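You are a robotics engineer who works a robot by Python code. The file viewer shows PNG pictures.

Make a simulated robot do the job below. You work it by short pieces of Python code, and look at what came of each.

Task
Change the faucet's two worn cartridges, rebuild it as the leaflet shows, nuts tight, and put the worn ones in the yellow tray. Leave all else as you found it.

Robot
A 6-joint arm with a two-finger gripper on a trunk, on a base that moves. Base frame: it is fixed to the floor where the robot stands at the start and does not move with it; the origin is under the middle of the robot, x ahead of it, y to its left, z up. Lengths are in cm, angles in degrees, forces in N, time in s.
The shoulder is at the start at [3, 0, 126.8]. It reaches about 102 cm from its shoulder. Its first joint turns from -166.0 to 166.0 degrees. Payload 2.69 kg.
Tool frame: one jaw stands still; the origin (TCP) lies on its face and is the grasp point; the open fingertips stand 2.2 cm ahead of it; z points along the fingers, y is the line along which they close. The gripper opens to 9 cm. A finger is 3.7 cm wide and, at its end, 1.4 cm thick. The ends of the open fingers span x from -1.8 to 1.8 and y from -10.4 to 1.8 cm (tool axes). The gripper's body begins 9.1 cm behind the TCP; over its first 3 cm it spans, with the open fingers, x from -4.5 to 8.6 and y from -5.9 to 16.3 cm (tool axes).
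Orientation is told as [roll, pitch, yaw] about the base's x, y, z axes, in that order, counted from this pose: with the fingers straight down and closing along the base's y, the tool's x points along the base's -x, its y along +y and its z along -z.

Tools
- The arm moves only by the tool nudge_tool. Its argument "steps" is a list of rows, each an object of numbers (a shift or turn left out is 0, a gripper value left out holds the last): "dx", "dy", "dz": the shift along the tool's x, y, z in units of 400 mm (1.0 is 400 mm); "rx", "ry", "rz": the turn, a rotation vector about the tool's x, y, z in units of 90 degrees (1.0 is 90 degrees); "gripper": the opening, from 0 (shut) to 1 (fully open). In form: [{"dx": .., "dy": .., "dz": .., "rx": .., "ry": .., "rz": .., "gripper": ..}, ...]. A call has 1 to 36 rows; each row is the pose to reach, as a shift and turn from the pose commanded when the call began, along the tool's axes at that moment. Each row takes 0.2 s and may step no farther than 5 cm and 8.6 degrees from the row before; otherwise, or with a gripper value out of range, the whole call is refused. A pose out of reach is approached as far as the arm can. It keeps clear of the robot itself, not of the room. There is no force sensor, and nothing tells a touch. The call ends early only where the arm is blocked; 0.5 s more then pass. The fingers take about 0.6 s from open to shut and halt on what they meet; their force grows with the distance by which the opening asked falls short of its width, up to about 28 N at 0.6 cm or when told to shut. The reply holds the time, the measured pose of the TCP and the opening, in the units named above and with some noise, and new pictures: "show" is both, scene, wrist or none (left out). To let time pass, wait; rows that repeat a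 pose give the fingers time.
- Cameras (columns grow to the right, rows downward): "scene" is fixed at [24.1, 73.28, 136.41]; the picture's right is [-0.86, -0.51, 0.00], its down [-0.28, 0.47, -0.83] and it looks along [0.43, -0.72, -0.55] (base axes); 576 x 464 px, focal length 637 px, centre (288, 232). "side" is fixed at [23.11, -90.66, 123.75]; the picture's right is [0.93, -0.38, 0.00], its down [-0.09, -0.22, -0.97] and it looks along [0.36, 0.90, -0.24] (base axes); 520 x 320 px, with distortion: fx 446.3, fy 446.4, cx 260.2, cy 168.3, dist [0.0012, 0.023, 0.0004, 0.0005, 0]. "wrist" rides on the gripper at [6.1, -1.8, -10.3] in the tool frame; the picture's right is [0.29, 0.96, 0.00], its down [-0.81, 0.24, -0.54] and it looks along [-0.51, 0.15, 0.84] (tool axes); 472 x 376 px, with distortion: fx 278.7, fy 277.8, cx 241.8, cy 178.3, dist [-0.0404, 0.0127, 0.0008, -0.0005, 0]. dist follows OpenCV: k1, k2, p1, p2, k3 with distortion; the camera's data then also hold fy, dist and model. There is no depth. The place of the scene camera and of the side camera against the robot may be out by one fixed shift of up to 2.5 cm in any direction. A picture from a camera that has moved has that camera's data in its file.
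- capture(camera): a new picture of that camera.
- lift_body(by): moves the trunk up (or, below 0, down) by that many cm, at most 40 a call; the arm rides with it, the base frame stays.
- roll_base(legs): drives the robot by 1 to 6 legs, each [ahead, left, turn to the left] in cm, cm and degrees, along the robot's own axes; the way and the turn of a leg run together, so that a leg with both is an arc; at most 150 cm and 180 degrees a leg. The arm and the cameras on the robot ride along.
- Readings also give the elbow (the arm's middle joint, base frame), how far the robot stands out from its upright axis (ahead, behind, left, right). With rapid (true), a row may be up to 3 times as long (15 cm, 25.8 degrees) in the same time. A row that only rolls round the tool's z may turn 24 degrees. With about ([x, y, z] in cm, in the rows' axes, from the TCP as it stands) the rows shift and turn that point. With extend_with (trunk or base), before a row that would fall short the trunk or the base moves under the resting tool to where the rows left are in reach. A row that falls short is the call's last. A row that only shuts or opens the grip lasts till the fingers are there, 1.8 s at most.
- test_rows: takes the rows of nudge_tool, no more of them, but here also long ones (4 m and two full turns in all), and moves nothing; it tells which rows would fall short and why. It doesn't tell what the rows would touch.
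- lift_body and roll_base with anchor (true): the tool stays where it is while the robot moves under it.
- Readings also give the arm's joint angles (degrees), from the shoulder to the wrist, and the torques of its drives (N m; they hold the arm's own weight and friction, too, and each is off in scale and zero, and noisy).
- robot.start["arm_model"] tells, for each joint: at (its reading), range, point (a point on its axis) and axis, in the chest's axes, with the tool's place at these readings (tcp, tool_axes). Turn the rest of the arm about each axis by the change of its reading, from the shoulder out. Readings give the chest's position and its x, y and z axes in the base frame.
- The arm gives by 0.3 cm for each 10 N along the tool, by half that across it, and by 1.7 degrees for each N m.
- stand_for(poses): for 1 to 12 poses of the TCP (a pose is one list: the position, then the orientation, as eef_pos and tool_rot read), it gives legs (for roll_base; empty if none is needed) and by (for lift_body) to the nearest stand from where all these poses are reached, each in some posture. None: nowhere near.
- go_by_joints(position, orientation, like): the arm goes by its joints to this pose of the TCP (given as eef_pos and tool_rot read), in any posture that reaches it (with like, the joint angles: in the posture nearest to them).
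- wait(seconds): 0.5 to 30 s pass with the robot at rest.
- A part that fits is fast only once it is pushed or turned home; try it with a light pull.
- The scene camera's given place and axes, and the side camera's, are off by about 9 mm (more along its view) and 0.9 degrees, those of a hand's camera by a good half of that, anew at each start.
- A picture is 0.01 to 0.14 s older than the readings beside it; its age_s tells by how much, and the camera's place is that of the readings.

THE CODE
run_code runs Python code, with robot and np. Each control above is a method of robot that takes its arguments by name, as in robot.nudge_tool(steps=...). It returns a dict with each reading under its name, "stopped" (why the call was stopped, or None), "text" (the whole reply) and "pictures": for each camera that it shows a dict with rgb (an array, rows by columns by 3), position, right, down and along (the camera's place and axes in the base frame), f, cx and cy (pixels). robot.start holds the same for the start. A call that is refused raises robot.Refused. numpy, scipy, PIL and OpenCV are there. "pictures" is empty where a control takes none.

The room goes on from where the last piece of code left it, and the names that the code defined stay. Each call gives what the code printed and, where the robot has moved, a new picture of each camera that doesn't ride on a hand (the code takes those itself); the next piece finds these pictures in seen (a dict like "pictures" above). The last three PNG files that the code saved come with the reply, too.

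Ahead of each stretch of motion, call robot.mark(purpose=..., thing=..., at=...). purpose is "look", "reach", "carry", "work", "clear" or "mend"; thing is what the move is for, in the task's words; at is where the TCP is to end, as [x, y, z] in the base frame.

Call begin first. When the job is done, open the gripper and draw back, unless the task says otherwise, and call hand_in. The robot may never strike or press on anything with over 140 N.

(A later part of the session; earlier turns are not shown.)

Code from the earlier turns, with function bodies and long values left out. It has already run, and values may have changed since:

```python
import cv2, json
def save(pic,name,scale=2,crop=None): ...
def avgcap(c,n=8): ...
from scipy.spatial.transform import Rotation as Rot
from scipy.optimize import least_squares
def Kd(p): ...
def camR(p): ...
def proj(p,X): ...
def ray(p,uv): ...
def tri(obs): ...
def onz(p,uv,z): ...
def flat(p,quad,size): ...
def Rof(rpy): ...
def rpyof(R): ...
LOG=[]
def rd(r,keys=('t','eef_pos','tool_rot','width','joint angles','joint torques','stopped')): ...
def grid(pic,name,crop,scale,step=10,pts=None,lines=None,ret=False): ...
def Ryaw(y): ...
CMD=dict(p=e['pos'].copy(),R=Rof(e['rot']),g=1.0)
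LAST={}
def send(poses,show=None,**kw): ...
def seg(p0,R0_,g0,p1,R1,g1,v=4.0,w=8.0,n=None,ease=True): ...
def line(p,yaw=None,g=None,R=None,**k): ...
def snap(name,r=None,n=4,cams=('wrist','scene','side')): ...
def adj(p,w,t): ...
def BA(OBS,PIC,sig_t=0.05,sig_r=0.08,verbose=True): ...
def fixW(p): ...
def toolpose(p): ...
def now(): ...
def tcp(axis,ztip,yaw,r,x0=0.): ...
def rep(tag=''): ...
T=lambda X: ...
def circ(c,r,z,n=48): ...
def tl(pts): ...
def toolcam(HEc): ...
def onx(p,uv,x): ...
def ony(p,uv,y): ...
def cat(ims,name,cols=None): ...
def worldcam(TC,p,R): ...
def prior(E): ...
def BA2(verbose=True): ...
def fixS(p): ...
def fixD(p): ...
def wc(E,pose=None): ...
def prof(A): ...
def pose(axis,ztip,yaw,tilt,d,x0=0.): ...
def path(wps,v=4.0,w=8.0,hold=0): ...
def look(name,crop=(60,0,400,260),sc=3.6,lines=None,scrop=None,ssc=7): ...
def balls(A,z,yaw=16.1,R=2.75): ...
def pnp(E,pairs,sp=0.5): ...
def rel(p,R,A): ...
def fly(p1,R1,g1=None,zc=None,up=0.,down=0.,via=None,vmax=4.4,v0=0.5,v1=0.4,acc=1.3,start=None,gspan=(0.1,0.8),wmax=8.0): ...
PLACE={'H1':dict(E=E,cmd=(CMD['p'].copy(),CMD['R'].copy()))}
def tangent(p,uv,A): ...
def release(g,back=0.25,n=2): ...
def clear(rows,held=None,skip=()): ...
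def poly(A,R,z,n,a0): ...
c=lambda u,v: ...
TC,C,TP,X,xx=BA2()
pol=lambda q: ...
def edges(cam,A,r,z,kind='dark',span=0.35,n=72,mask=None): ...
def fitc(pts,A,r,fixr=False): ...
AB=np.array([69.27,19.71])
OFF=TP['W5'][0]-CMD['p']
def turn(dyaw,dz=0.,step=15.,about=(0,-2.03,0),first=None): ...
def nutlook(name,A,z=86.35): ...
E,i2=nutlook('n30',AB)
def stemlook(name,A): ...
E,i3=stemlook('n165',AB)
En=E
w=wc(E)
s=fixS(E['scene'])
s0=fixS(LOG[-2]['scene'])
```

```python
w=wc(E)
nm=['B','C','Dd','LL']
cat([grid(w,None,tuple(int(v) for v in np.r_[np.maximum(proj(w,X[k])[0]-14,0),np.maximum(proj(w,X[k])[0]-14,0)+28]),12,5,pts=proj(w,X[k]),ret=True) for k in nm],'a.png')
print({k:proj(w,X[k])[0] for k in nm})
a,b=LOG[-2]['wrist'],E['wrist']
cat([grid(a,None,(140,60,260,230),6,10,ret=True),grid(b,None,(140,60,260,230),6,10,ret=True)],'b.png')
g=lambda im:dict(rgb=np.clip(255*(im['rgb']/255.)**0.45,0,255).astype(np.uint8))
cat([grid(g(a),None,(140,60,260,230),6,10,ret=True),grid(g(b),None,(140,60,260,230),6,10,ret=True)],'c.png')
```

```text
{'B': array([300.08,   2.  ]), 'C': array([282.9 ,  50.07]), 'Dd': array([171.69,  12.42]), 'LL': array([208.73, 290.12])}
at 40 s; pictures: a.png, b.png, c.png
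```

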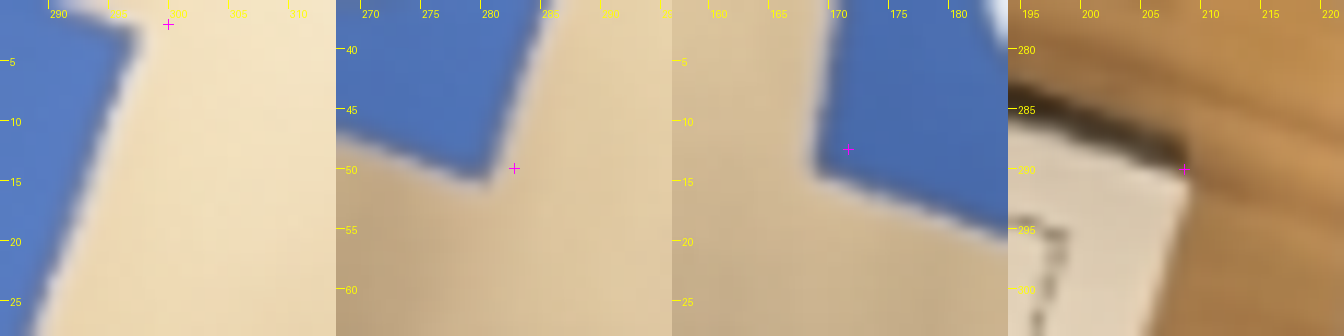

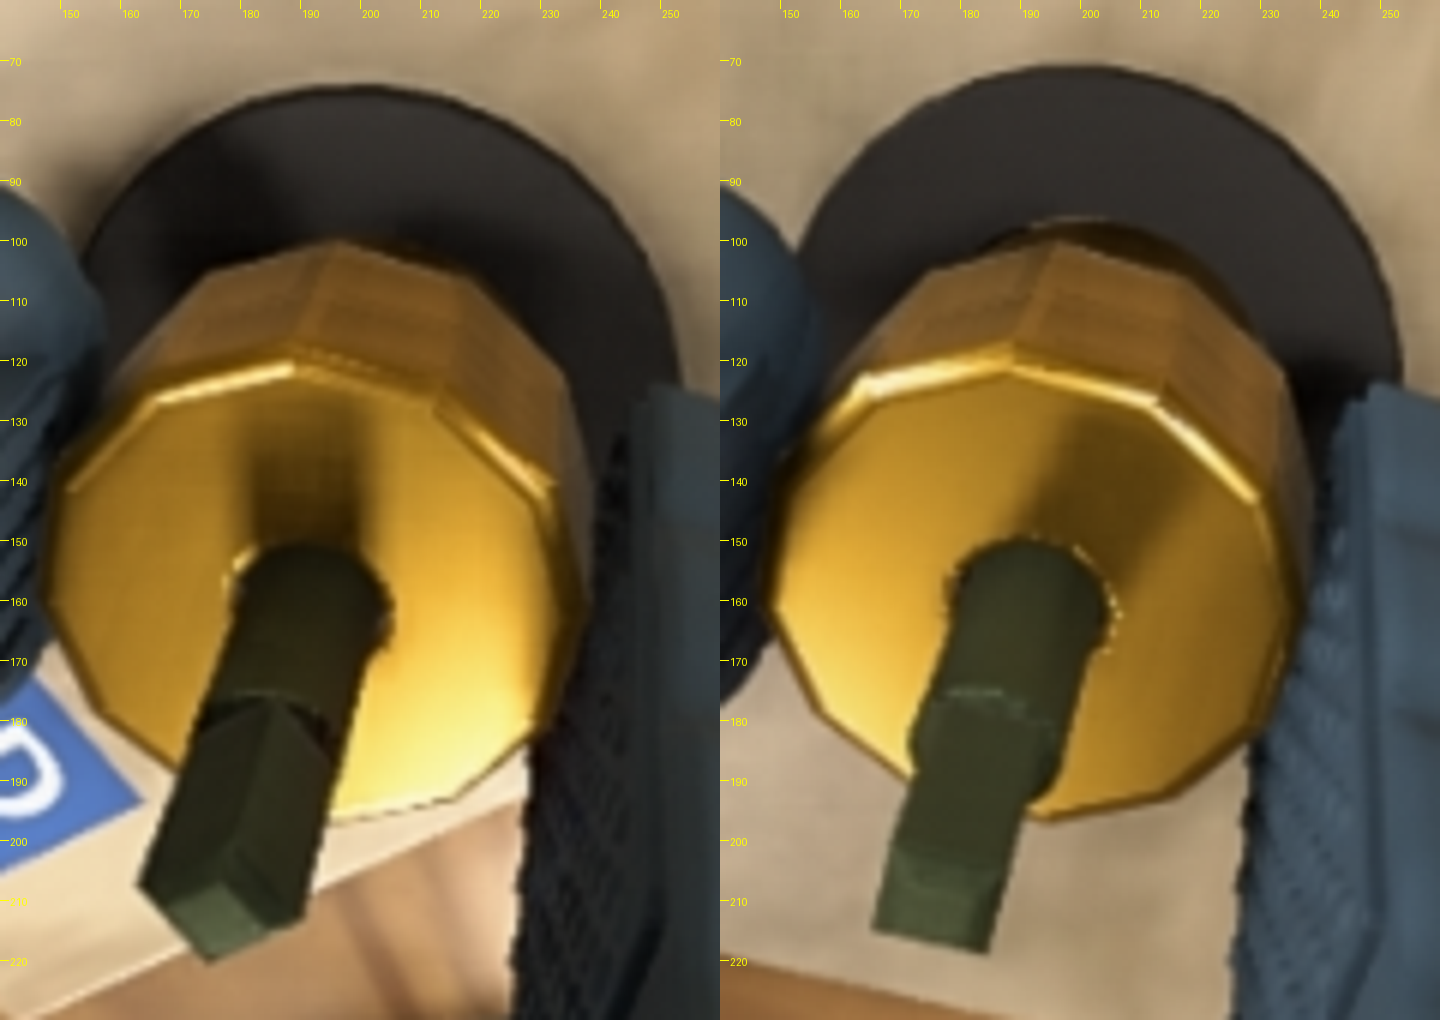

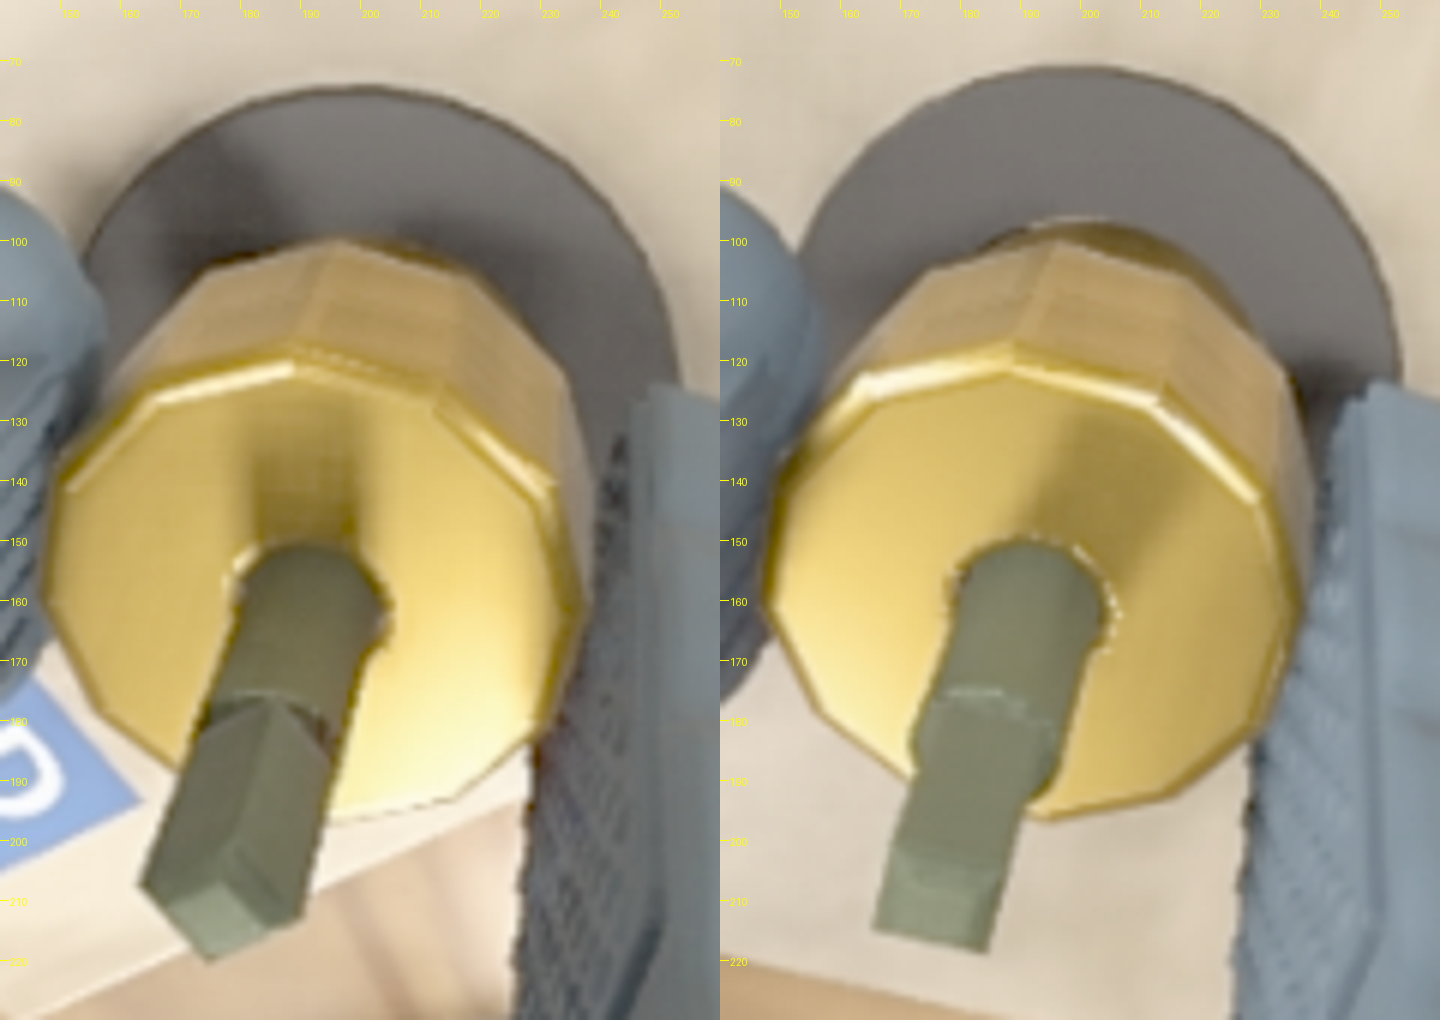

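```python
def pnp(E,pairs,sp=0.5,sr=0.25,st=0.1,extra=None):
    p0,R0_=prior(E); Xs=np.array([a for a,b in pairs]); uv=np.array([b for a,b in pairs])
    def un(x): return p0+x[3:],Rot.from_rotvec(x[:3],degrees=True).as_matrix()@R0_
    s=least_squares(lambda x:np.r_[((proj(worldcam(TC,*un(x)),Xs)-uv)/sp).ravel(),x[:3]/sr,x[3:]/st],np.zeros(6),loss='soft_l1')
    print('pnp',s.x,'sd',np.sqrt(np.diag(np.linalg.inv(s.jac.T@s.jac))),'res',np.round(s.fun[:-6]*sp,1)); return un(s.x)
pr=[(X['B'],(297.5,2)),(X['C'],(280.7,51.3)),(X['Dd'],(168.7,14.7)),(X['LL'],(209.2,291))]
pz=pnp(E,pr,sr=1,st=0.3); print(rel(*pz,AB))
w=wc(E,pz); print('gasket',fitc(edges(w,AB,2.92,82.4),AB,2.92,True), 'spoutbase',fitc(edges(w,X['sp'][:2],2.92,82.4),X['sp'][:2],2.92,True))
print([ (k,rel(*prior(e_),AB),fitc(edges(wc(e_),AB,2.92,82.4),AB,2.92,True)[0]) for k,e_ in enumerate(LOG[-4:])])
r=robot.capture(camera='wrist'); print(toolpose(r['pictures']['wrist']), np.abs(r['pictures']['wrist']['rgb'].astype(float)-E['wrist']['rgb']).mean())
```

```text
pnp [ 0.17 -0.06 -0.47 -0.09  0.02 -0.09] sd [0.81 0.45 0.13 0.04 0.07 0.06] res [-0.   0.7  0.  -0.2 -0.1 -0.3  0.1  0. ]
{'x0': np.float64(0.23), 'd': np.float64(2.06), 'ztip': np.float64(84.33), 'rpy': array([-0.03, -0.66, 16.71])}
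gasket (array([69.3 , 19.69,  2.92]), 32, 0.008) spoutbase (array([66.45, 29.51,  2.92]), 36, 0.01)
[(0, {'x0': np.float64(-0.01), 'd': np.float64(1.96), 'ztip': np.float64(84.42), 'rpy': array([   0.07,   -0.18, -148.27])}, array([69.29, 19.81,  2.92])), (1, {'x0': np.float64(0.03), 'd': np.float64(1.82), 'ztip': np.float64(84.3), 'rpy': array([  -0.04,   -0.03, -140.56])}, array([69.17, 19.91,  2.92])), (2, {'x0': np.float64(-0.01), 'd': np.float64(2.09), 'ztip': np.float64(84.37), 'rpy': array([  -0.04,   -0.13, -118.43])}, array([69.33, 19.75,  2.92])), (3, {'x0': np.float64(0.32), 'd': np.float64(2.0), 'ztip': np.float64(84.42), 'rpy': array([-0.18, -0.55, 17.18])}, array([69.42, 19.66,  2.92]))]
(array([68.95, 21.73, 86.58]), array([[-0.96, -0.3 ,  0.01],
       [-0.3 ,  0.96, -0.  ],
       [-0.01, -0.  , -1.  ]])) 9.028581034379132
at 40 s; pictures: none, as the robot has not moved
```

```python
n=avgcap('wrist',6); print(np.abs(n['rgb'].astype(float)-En['wrist']['rgb']).mean(), n['rgb'].mean(),En['wrist']['rgb'].mean(), n['position'],En['wrist']['position'])
cat([grid(En['wrist'],None,(140,0,300,230),4,10,ret=True),grid(n,None,(140,0,300,230),4,10,ret=True)],'a.png')
print([ (e_['name'],e_['tq']) for e_ in LOG[-5:]])
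```

```text
1.8174247205192933 119.39537504507753 117.58411092078374 [63.55 18.21 96.8 ] [63.55 18.21 96.8 ]
[('gripN', [0.42, -35.8, -0.45, -6.34, -0.22, -0.3, -0.14]), ('n0', [0.42, -35.8, -0.45, -6.34, -0.22, -0.3, -0.14]), ('n8', [0.87, -35.87, -0.47, -5.78, -0.34, -0.64, -0.23]), ('n30', [-0.24, -36.24, -0.03, -6.61, -0.03, -0.48, -0.14]), ('n165', [0.33, -36.53, -0.73, -2.95, -0.08, 0.98, -0.19])]
at 40 s; pictures: a.png
```

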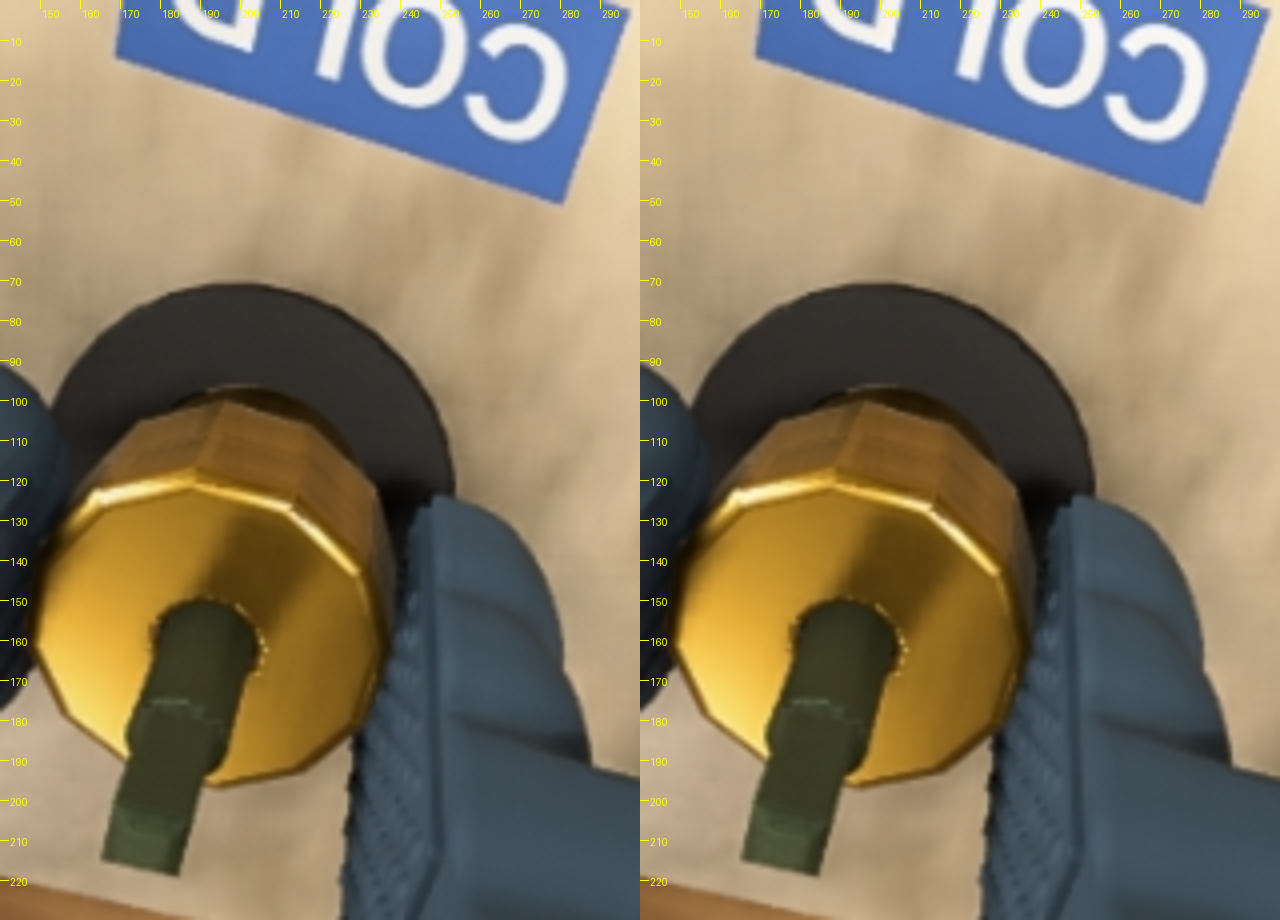

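```python
turn(68,0.0,8.5); E,i4=stemlook('n233',AB)
w=wc(E); print('gasket',fitc(edges(w,AB,2.92,82.4),AB,2.92,True))
cat([i2,i3,i4],'a.png'); save(E['wrist'],'b.png',2)
cat([grid(fixS(e_['scene']),None,(180,215,250,295),8,10,ret=True) for e_ in (PLACE['B1']['E'],E)],'c.png')
```

```text
n233 t 42.6 {'x0': np.float64(0.13), 'd': np.float64(1.81), 'ztip': np.float64(84.44), 'rpy': array([-0.22,  0.  , 84.95])} cmd yaw 84.5 cmd ztip 84.66 d [ 0.24  0.07 -0.22] w 3.92 tq [1.3, -33.92, -0.03, -2.74, -0.33, 0.71, -0.1] j7 -78.7
gasket (array([69.47, 19.64,  2.92]), 32, 0.007)
at 43 s; pictures: scene, side, a.png, b.png, c.png
```

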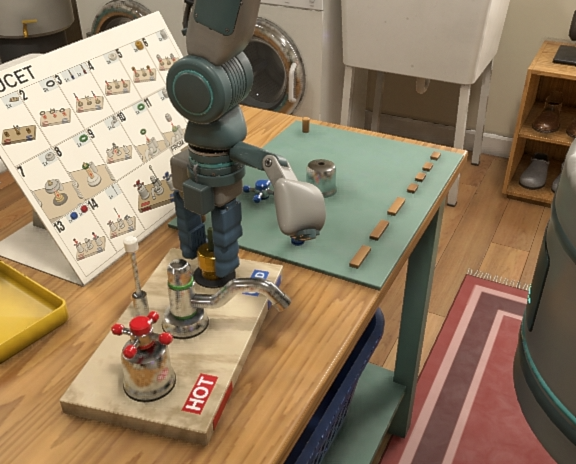

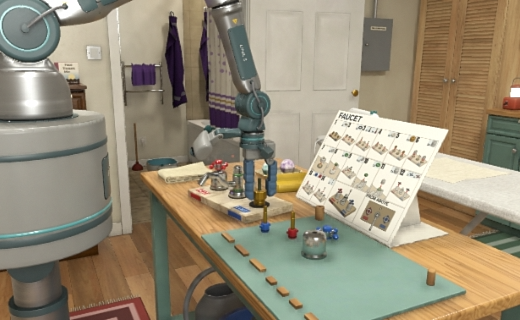

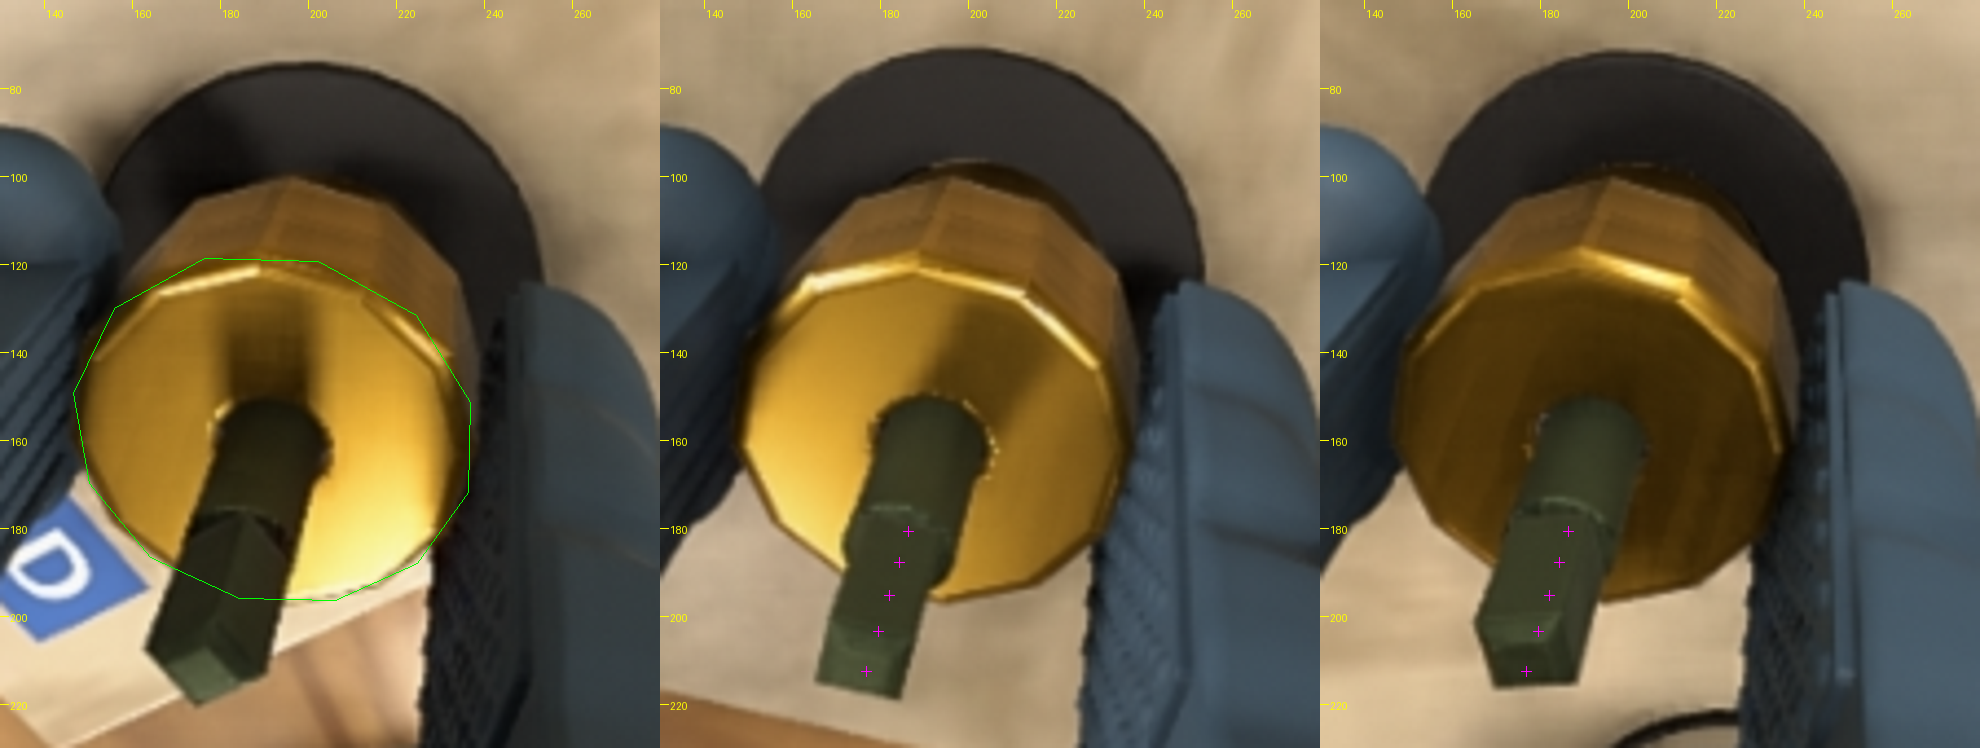

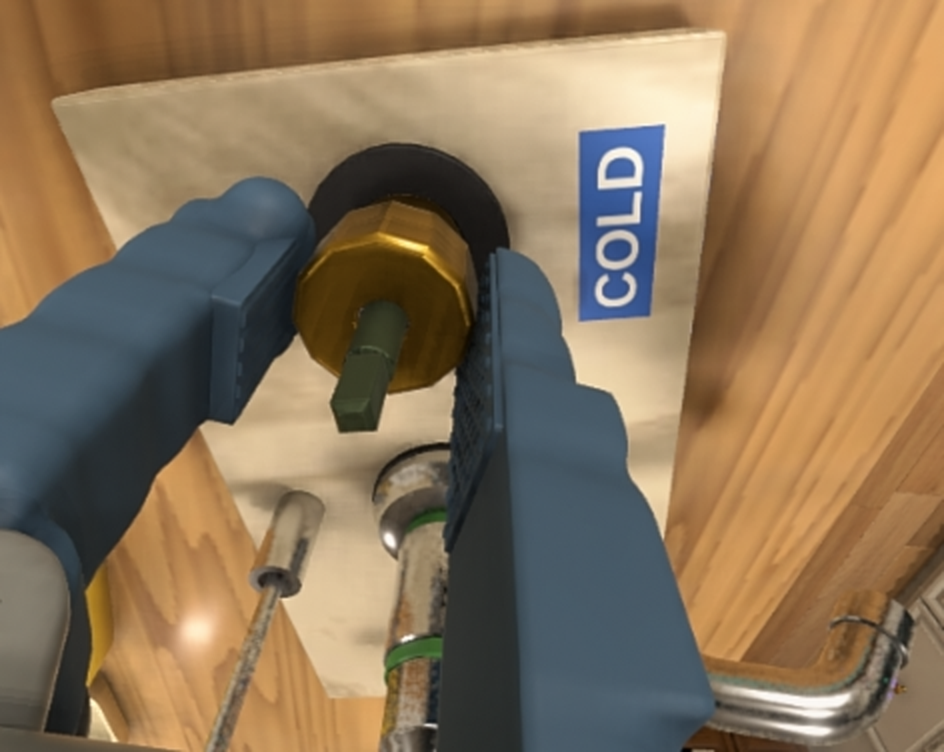

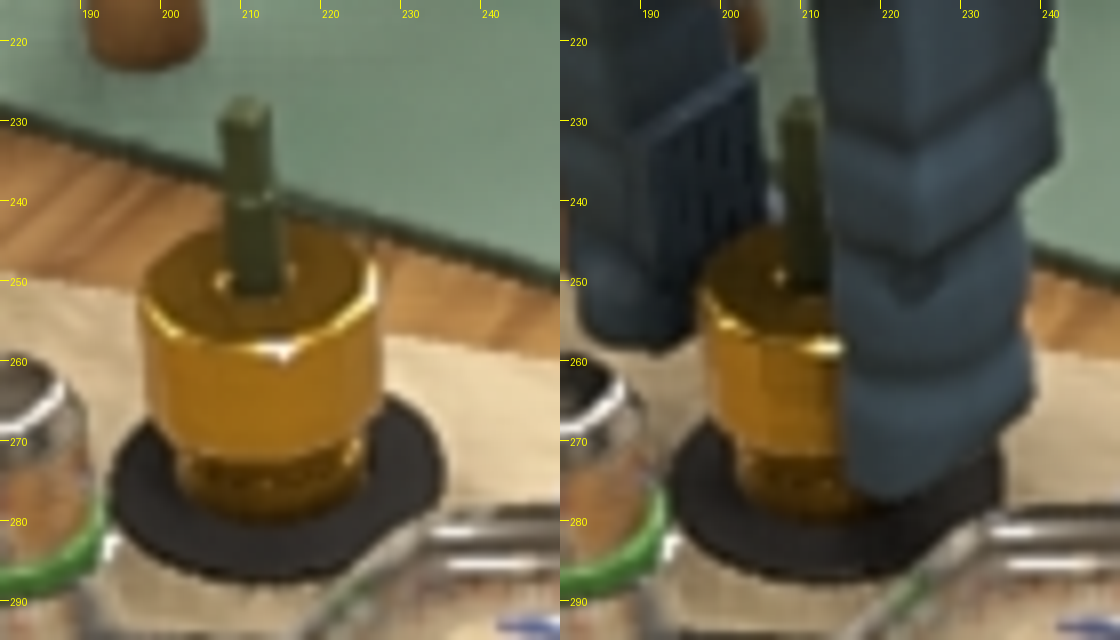

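```python
def quad(cam,names,kind='blue'):
    """sub-pixel corners of a label, from line fits along its four sides"""
    im=cv2.GaussianBlur(cam['rgb'].astype(np.float32),(0,0),0.5); ch=im[...,2]-im[...,0] if kind=='blue' else im[...,0]-im[...,1]*1.3
    K,d=Kd(cam); Pw=np.array([X[k] for k in names]); ctr=Pw.mean(0); pts=[]
    for i in range(4):
        a,b=Pw[i],Pw[(i+1)%4]; t=(b-a)/np.linalg.norm(b-a); n=np.array([t[1],-t[0],0]); n*=np.sign(n@(a-ctr)); ss=np.linspace(-0.25,0.4,53)
        for f in np.linspace(0.08,0.92,14):
            uv=proj(cam,a+(b-a)*f+ss[:,None]*n)
            if uv.min()<2 or uv[:,0].max()>470 or uv[:,1].max()>374: continue
            v=cv2.remap(ch,(uv[:,0]-.5).astype(np.float32)[None],(uv[:,1]-.5).astype(np.float32)[None],cv2.INTER_CUBIC)[0]; g=-np.convolve(np.gradient(v),np.ones(5)/5,'same'); k=np.argmax(g)
            if 2<k<50 and v[max(k-8,0)]-v[min(k+8,52)]>50: pts.append((i,*uv[k]))
    return np.array(pts)
pr=[(X['A'],(332,62.3)),(X['Dd'],(289.5,65.5)),(X['C'],(289.8,160.5)),(X['B'],(324.7,158)),(X['FR'],(362.3,19)),(X['BR'],(26.5,50.5))]
pz=pnp(E,pr,sr=1,st=0.3); print(rel(*pz,AB))
w=wc(E,pz); print('gasket',fitc(edges(w,AB,2.92,82.4),AB,2.92,True), 'spoutbase',fitc(edges(w,X['sp'][:2],2.92,82.4),X['sp'][:2],2.92,True))
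grid(w,'a.png',(130,50,350,240),6,10,lines=[proj(w,L) for L in [circ(AB,2.92,82.4),circ(AB,1.62,82.6),poly(AB,2.07,86.35,12,16.5+233),poly(AB,2.07,84.25,12,16.5+233),poly(AB,0.47,90,4,61),np.array([X[k] for k in('A','B','C','Dd','A')])]])
e_=LOG[-3]; c=lambda u,v:(u,v)
save(e_['wrist'],'b.png',2.5); print(e_['name'])
```

```text
pnp [-0.57  0.49  0.02 -0.14  0.11  0.02] sd [0.57 0.42 0.15 0.05 0.05 0.05] res [-0.2  0.3  0.2  0.9 -0.1  0.2 -0.1 -0.3  0.  -2.6  0.1 -0.1]
{'x0': np.float64(0.21), 'd': np.float64(1.98), 'ztip': np.float64(84.46), 'rpy': array([ 0.22,  0.61, 84.97])}
gasket (array([69.3 , 19.72,  2.92]), 34, 0.007) spoutbase (array([66.43, 29.53,  2.92]), 25, 0.019)
n30
at 43 s; pictures: a.png, b.png
```

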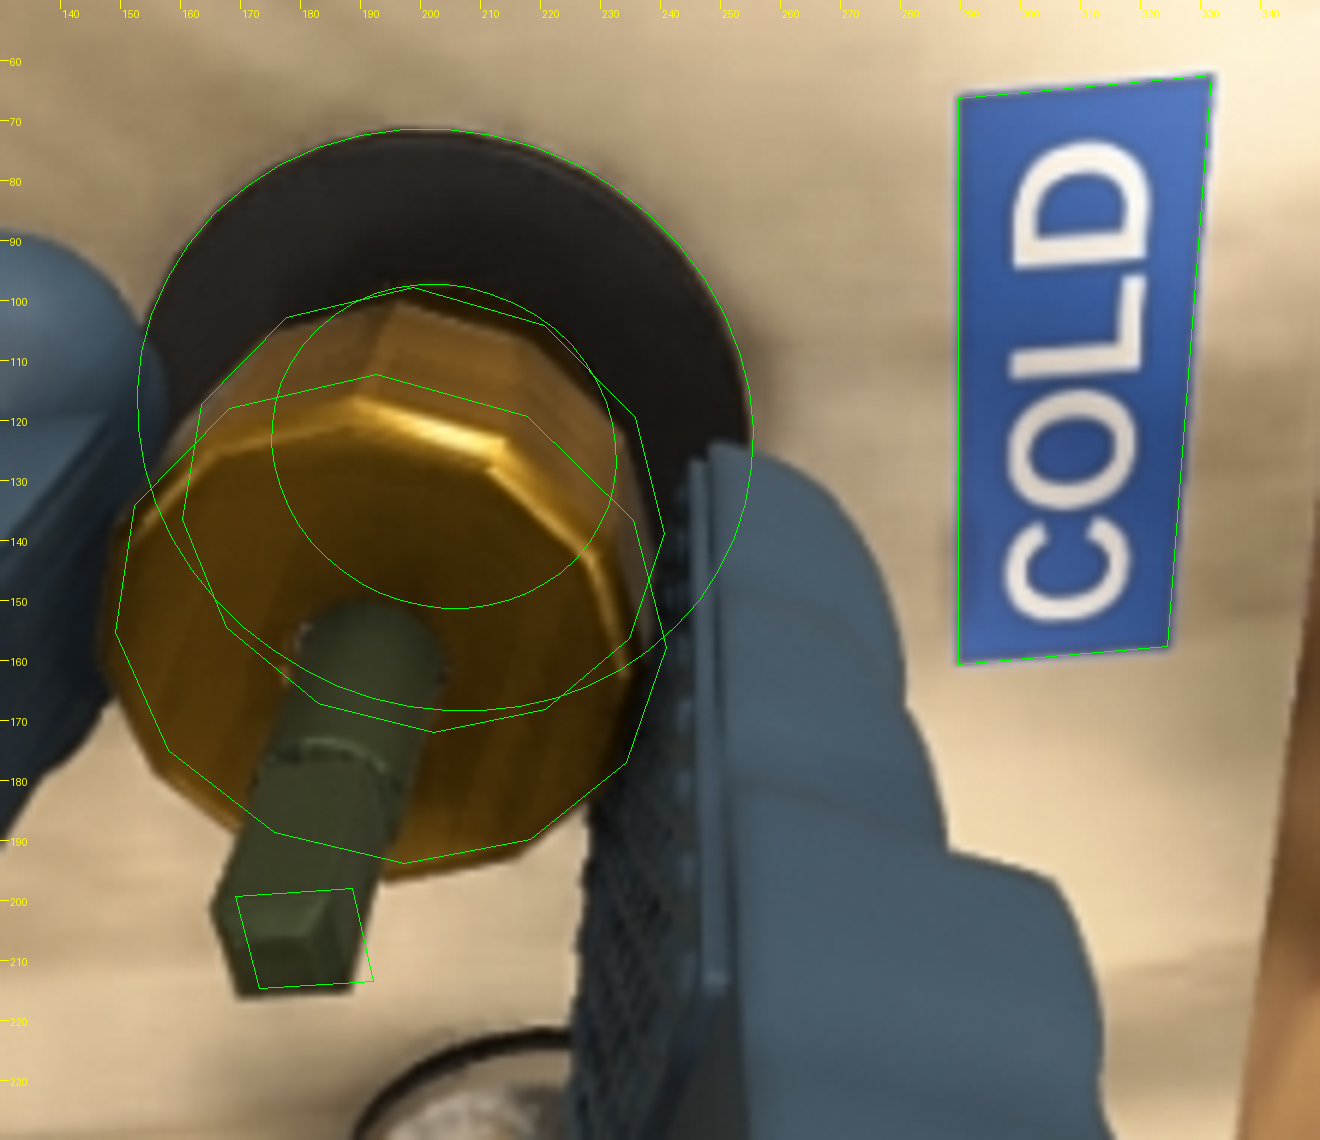

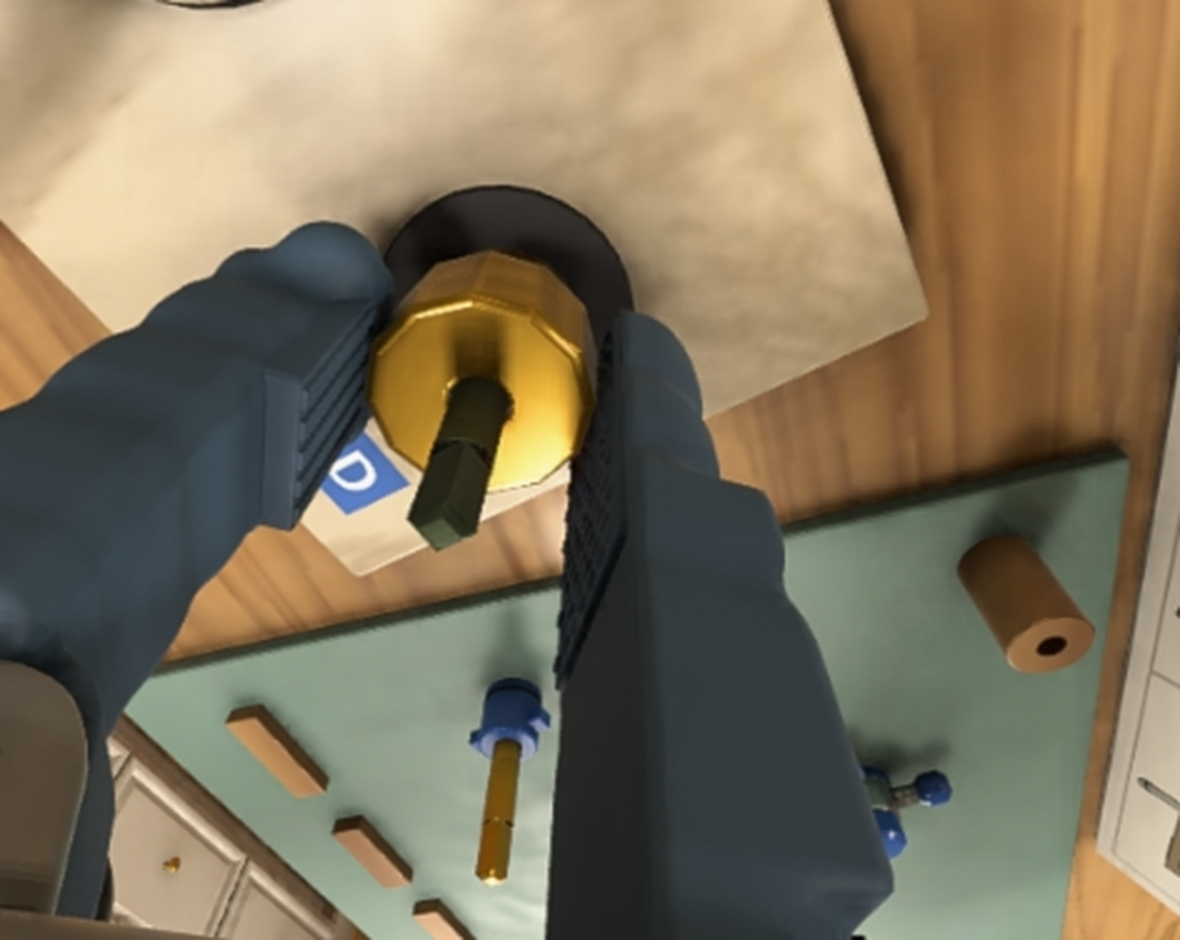

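```python
p1=CMD['p']+np.array([0.2,0.08,0.55])
send(seg(CMD['p'],CMD['R'],CMD['g'],p1,CMD['R'],CMD['g'],n=3,ease=False))
E,i5=stemlook('npull',AB)
cat([i4,i5],'a.png')
cat([grid(fixS(e_['scene']),None,(180,215,250,295),8,10,ret=True) for e_ in (LOG[-2],E)],'c.png')
```

```text
npull t 43.3 {'x0': np.float64(0.25), 'd': np.float64(1.84), 'ztip': np.float64(84.49), 'rpy': array([ 0.16, -0.23, 84.98])} cmd yaw 84.5 cmd ztip 85.21 d [ 0.03  0.1  -0.72] w 3.92 tq [0.42, -45.21, -0.16, -6.84, -0.1, 0.03, -0.13] j7 -79.2
at 43 s; pictures: scene, side, a.png, c.png
```

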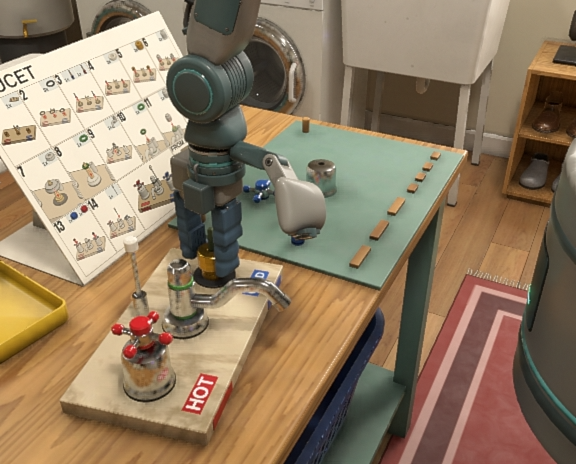

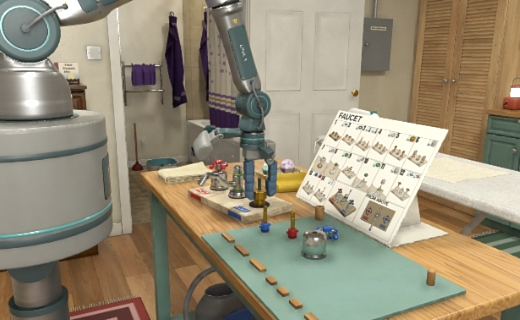

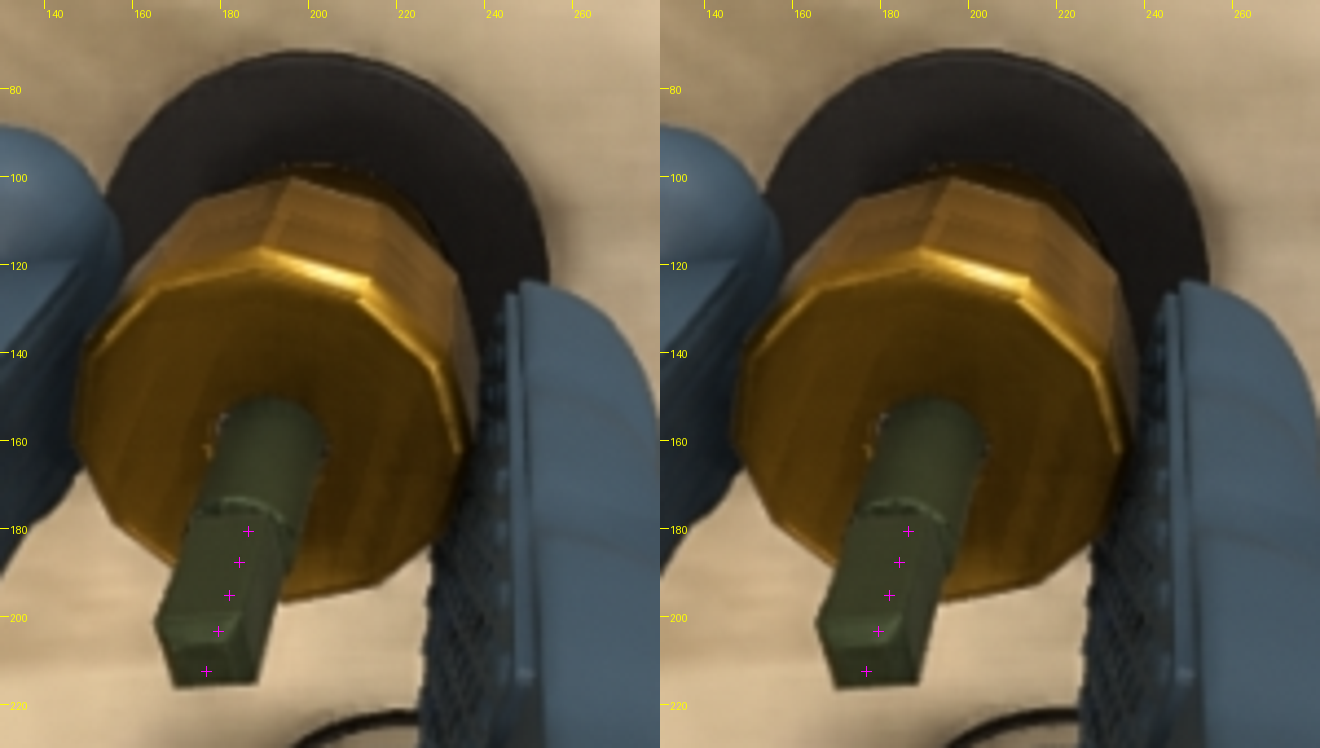

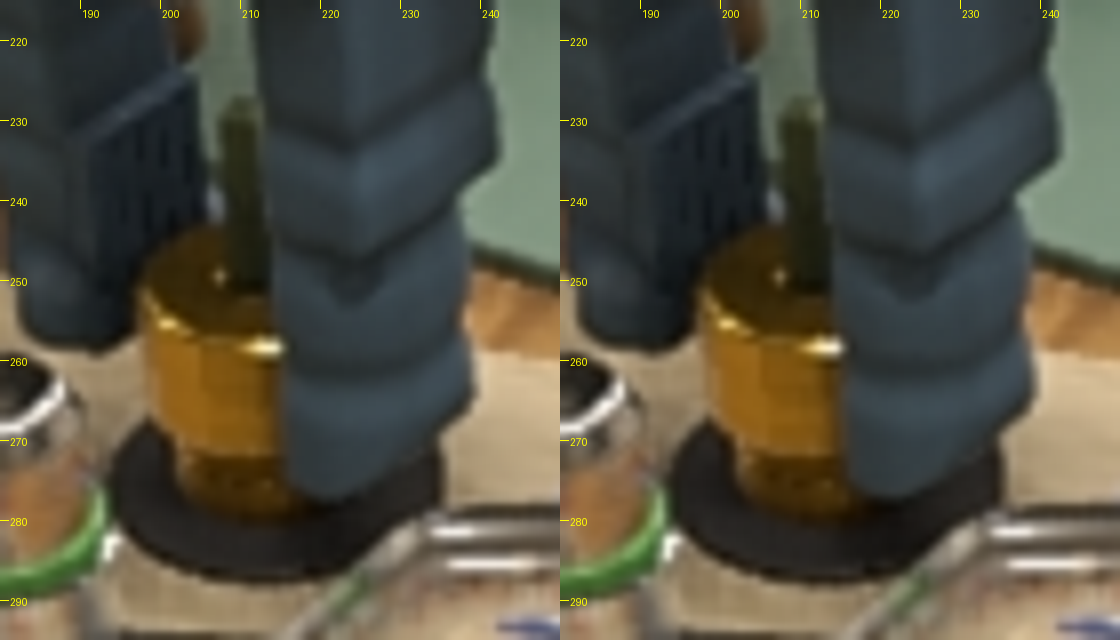

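```python
AN=(0.12,-2.05,0)
send(seg(CMD['p'],CMD['R'],CMD['g'],CMD['p']-[0,0,0.4],CMD['R'],CMD['g'],n=1))
turn(85,0.03,8.5,about=AN); E,i6=stemlook('n318',AB)
cat([i5,i6],'a.png')
cat([grid(fixS(e_['scene']),None,(180,215,250,295),8,10,ret=True) for e_ in (PLACE['B1']['E'],E)],'c.png')
```

```text
n318 t 46.2 {'x0': np.float64(0.01), 'd': np.float64(1.89), 'ztip': np.float64(84.63), 'rpy': array([ -0.04,  -0.21, 169.67])} cmd yaw 169.5 cmd ztip 84.84 d [-0.04  0.15 -0.21] w 3.92 tq [1.7, -38.1, -0.34, -6.7, -0.47, -0.61, -0.17] j7 -166.0
at 46 s; pictures: scene, side, a.png, c.png
```

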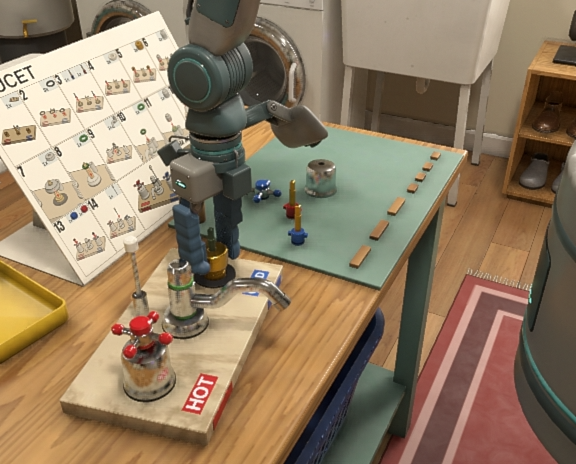

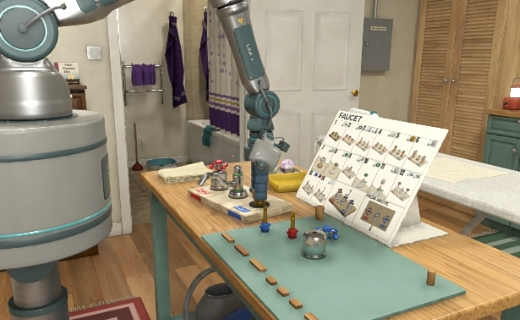

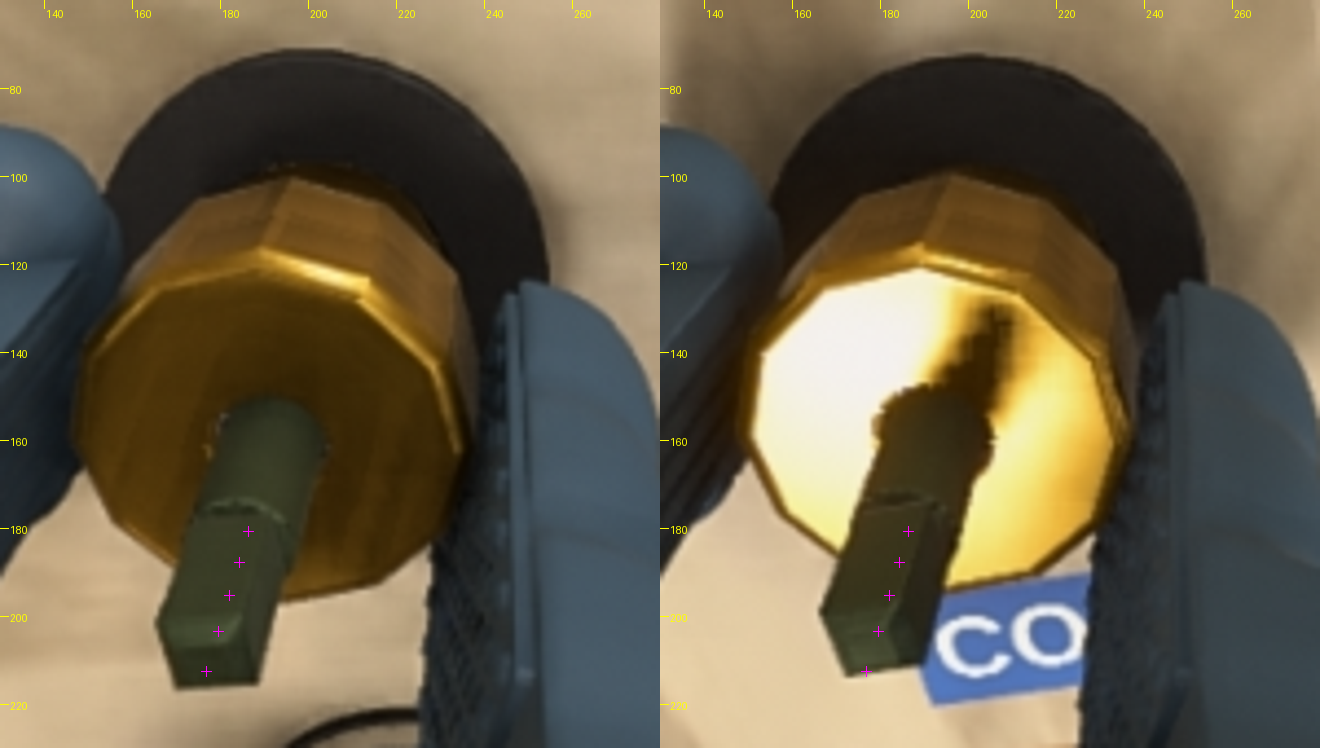

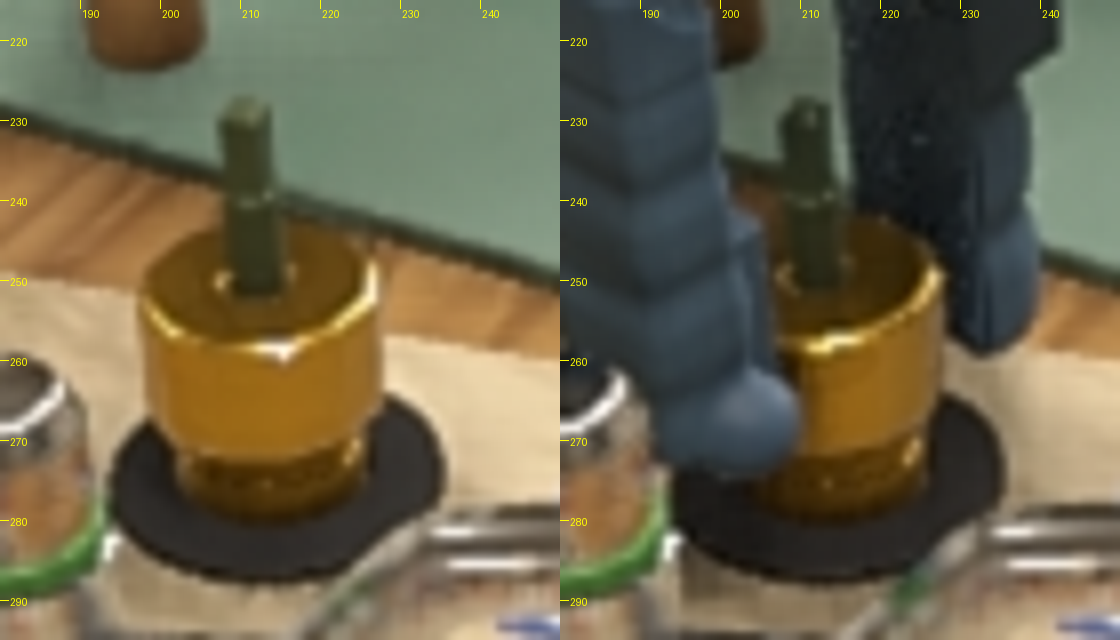

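```python
send(seg(CMD['p'],CMD['R'],CMD['g'],CMD['p']+[0,0.08,0.35],CMD['R'],CMD['g'],n=2,ease=False))
E,i7=stemlook('npull2',AB)
cat([i6,i7],'a.png')
cat([grid(fixS(e_['scene']),None,(180,215,250,295),8,10,ret=True) for e_ in (LOG[-2],E)],'c.png')
```

```text
npull2 t 46.7 {'x0': np.float64(0.0), 'd': np.float64(1.9), 'ztip': np.float64(84.63), 'rpy': array([  0.07,  -0.15, 169.48])} cmd yaw 169.5 cmd ztip 85.19 d [-0.04  0.07 -0.56] w 3.92 tq [1.48, -42.67, -0.1, -7.44, -0.28, -0.41, -0.19] j7 -165.3
at 47 s; pictures: scene, side, a.png, c.png
```

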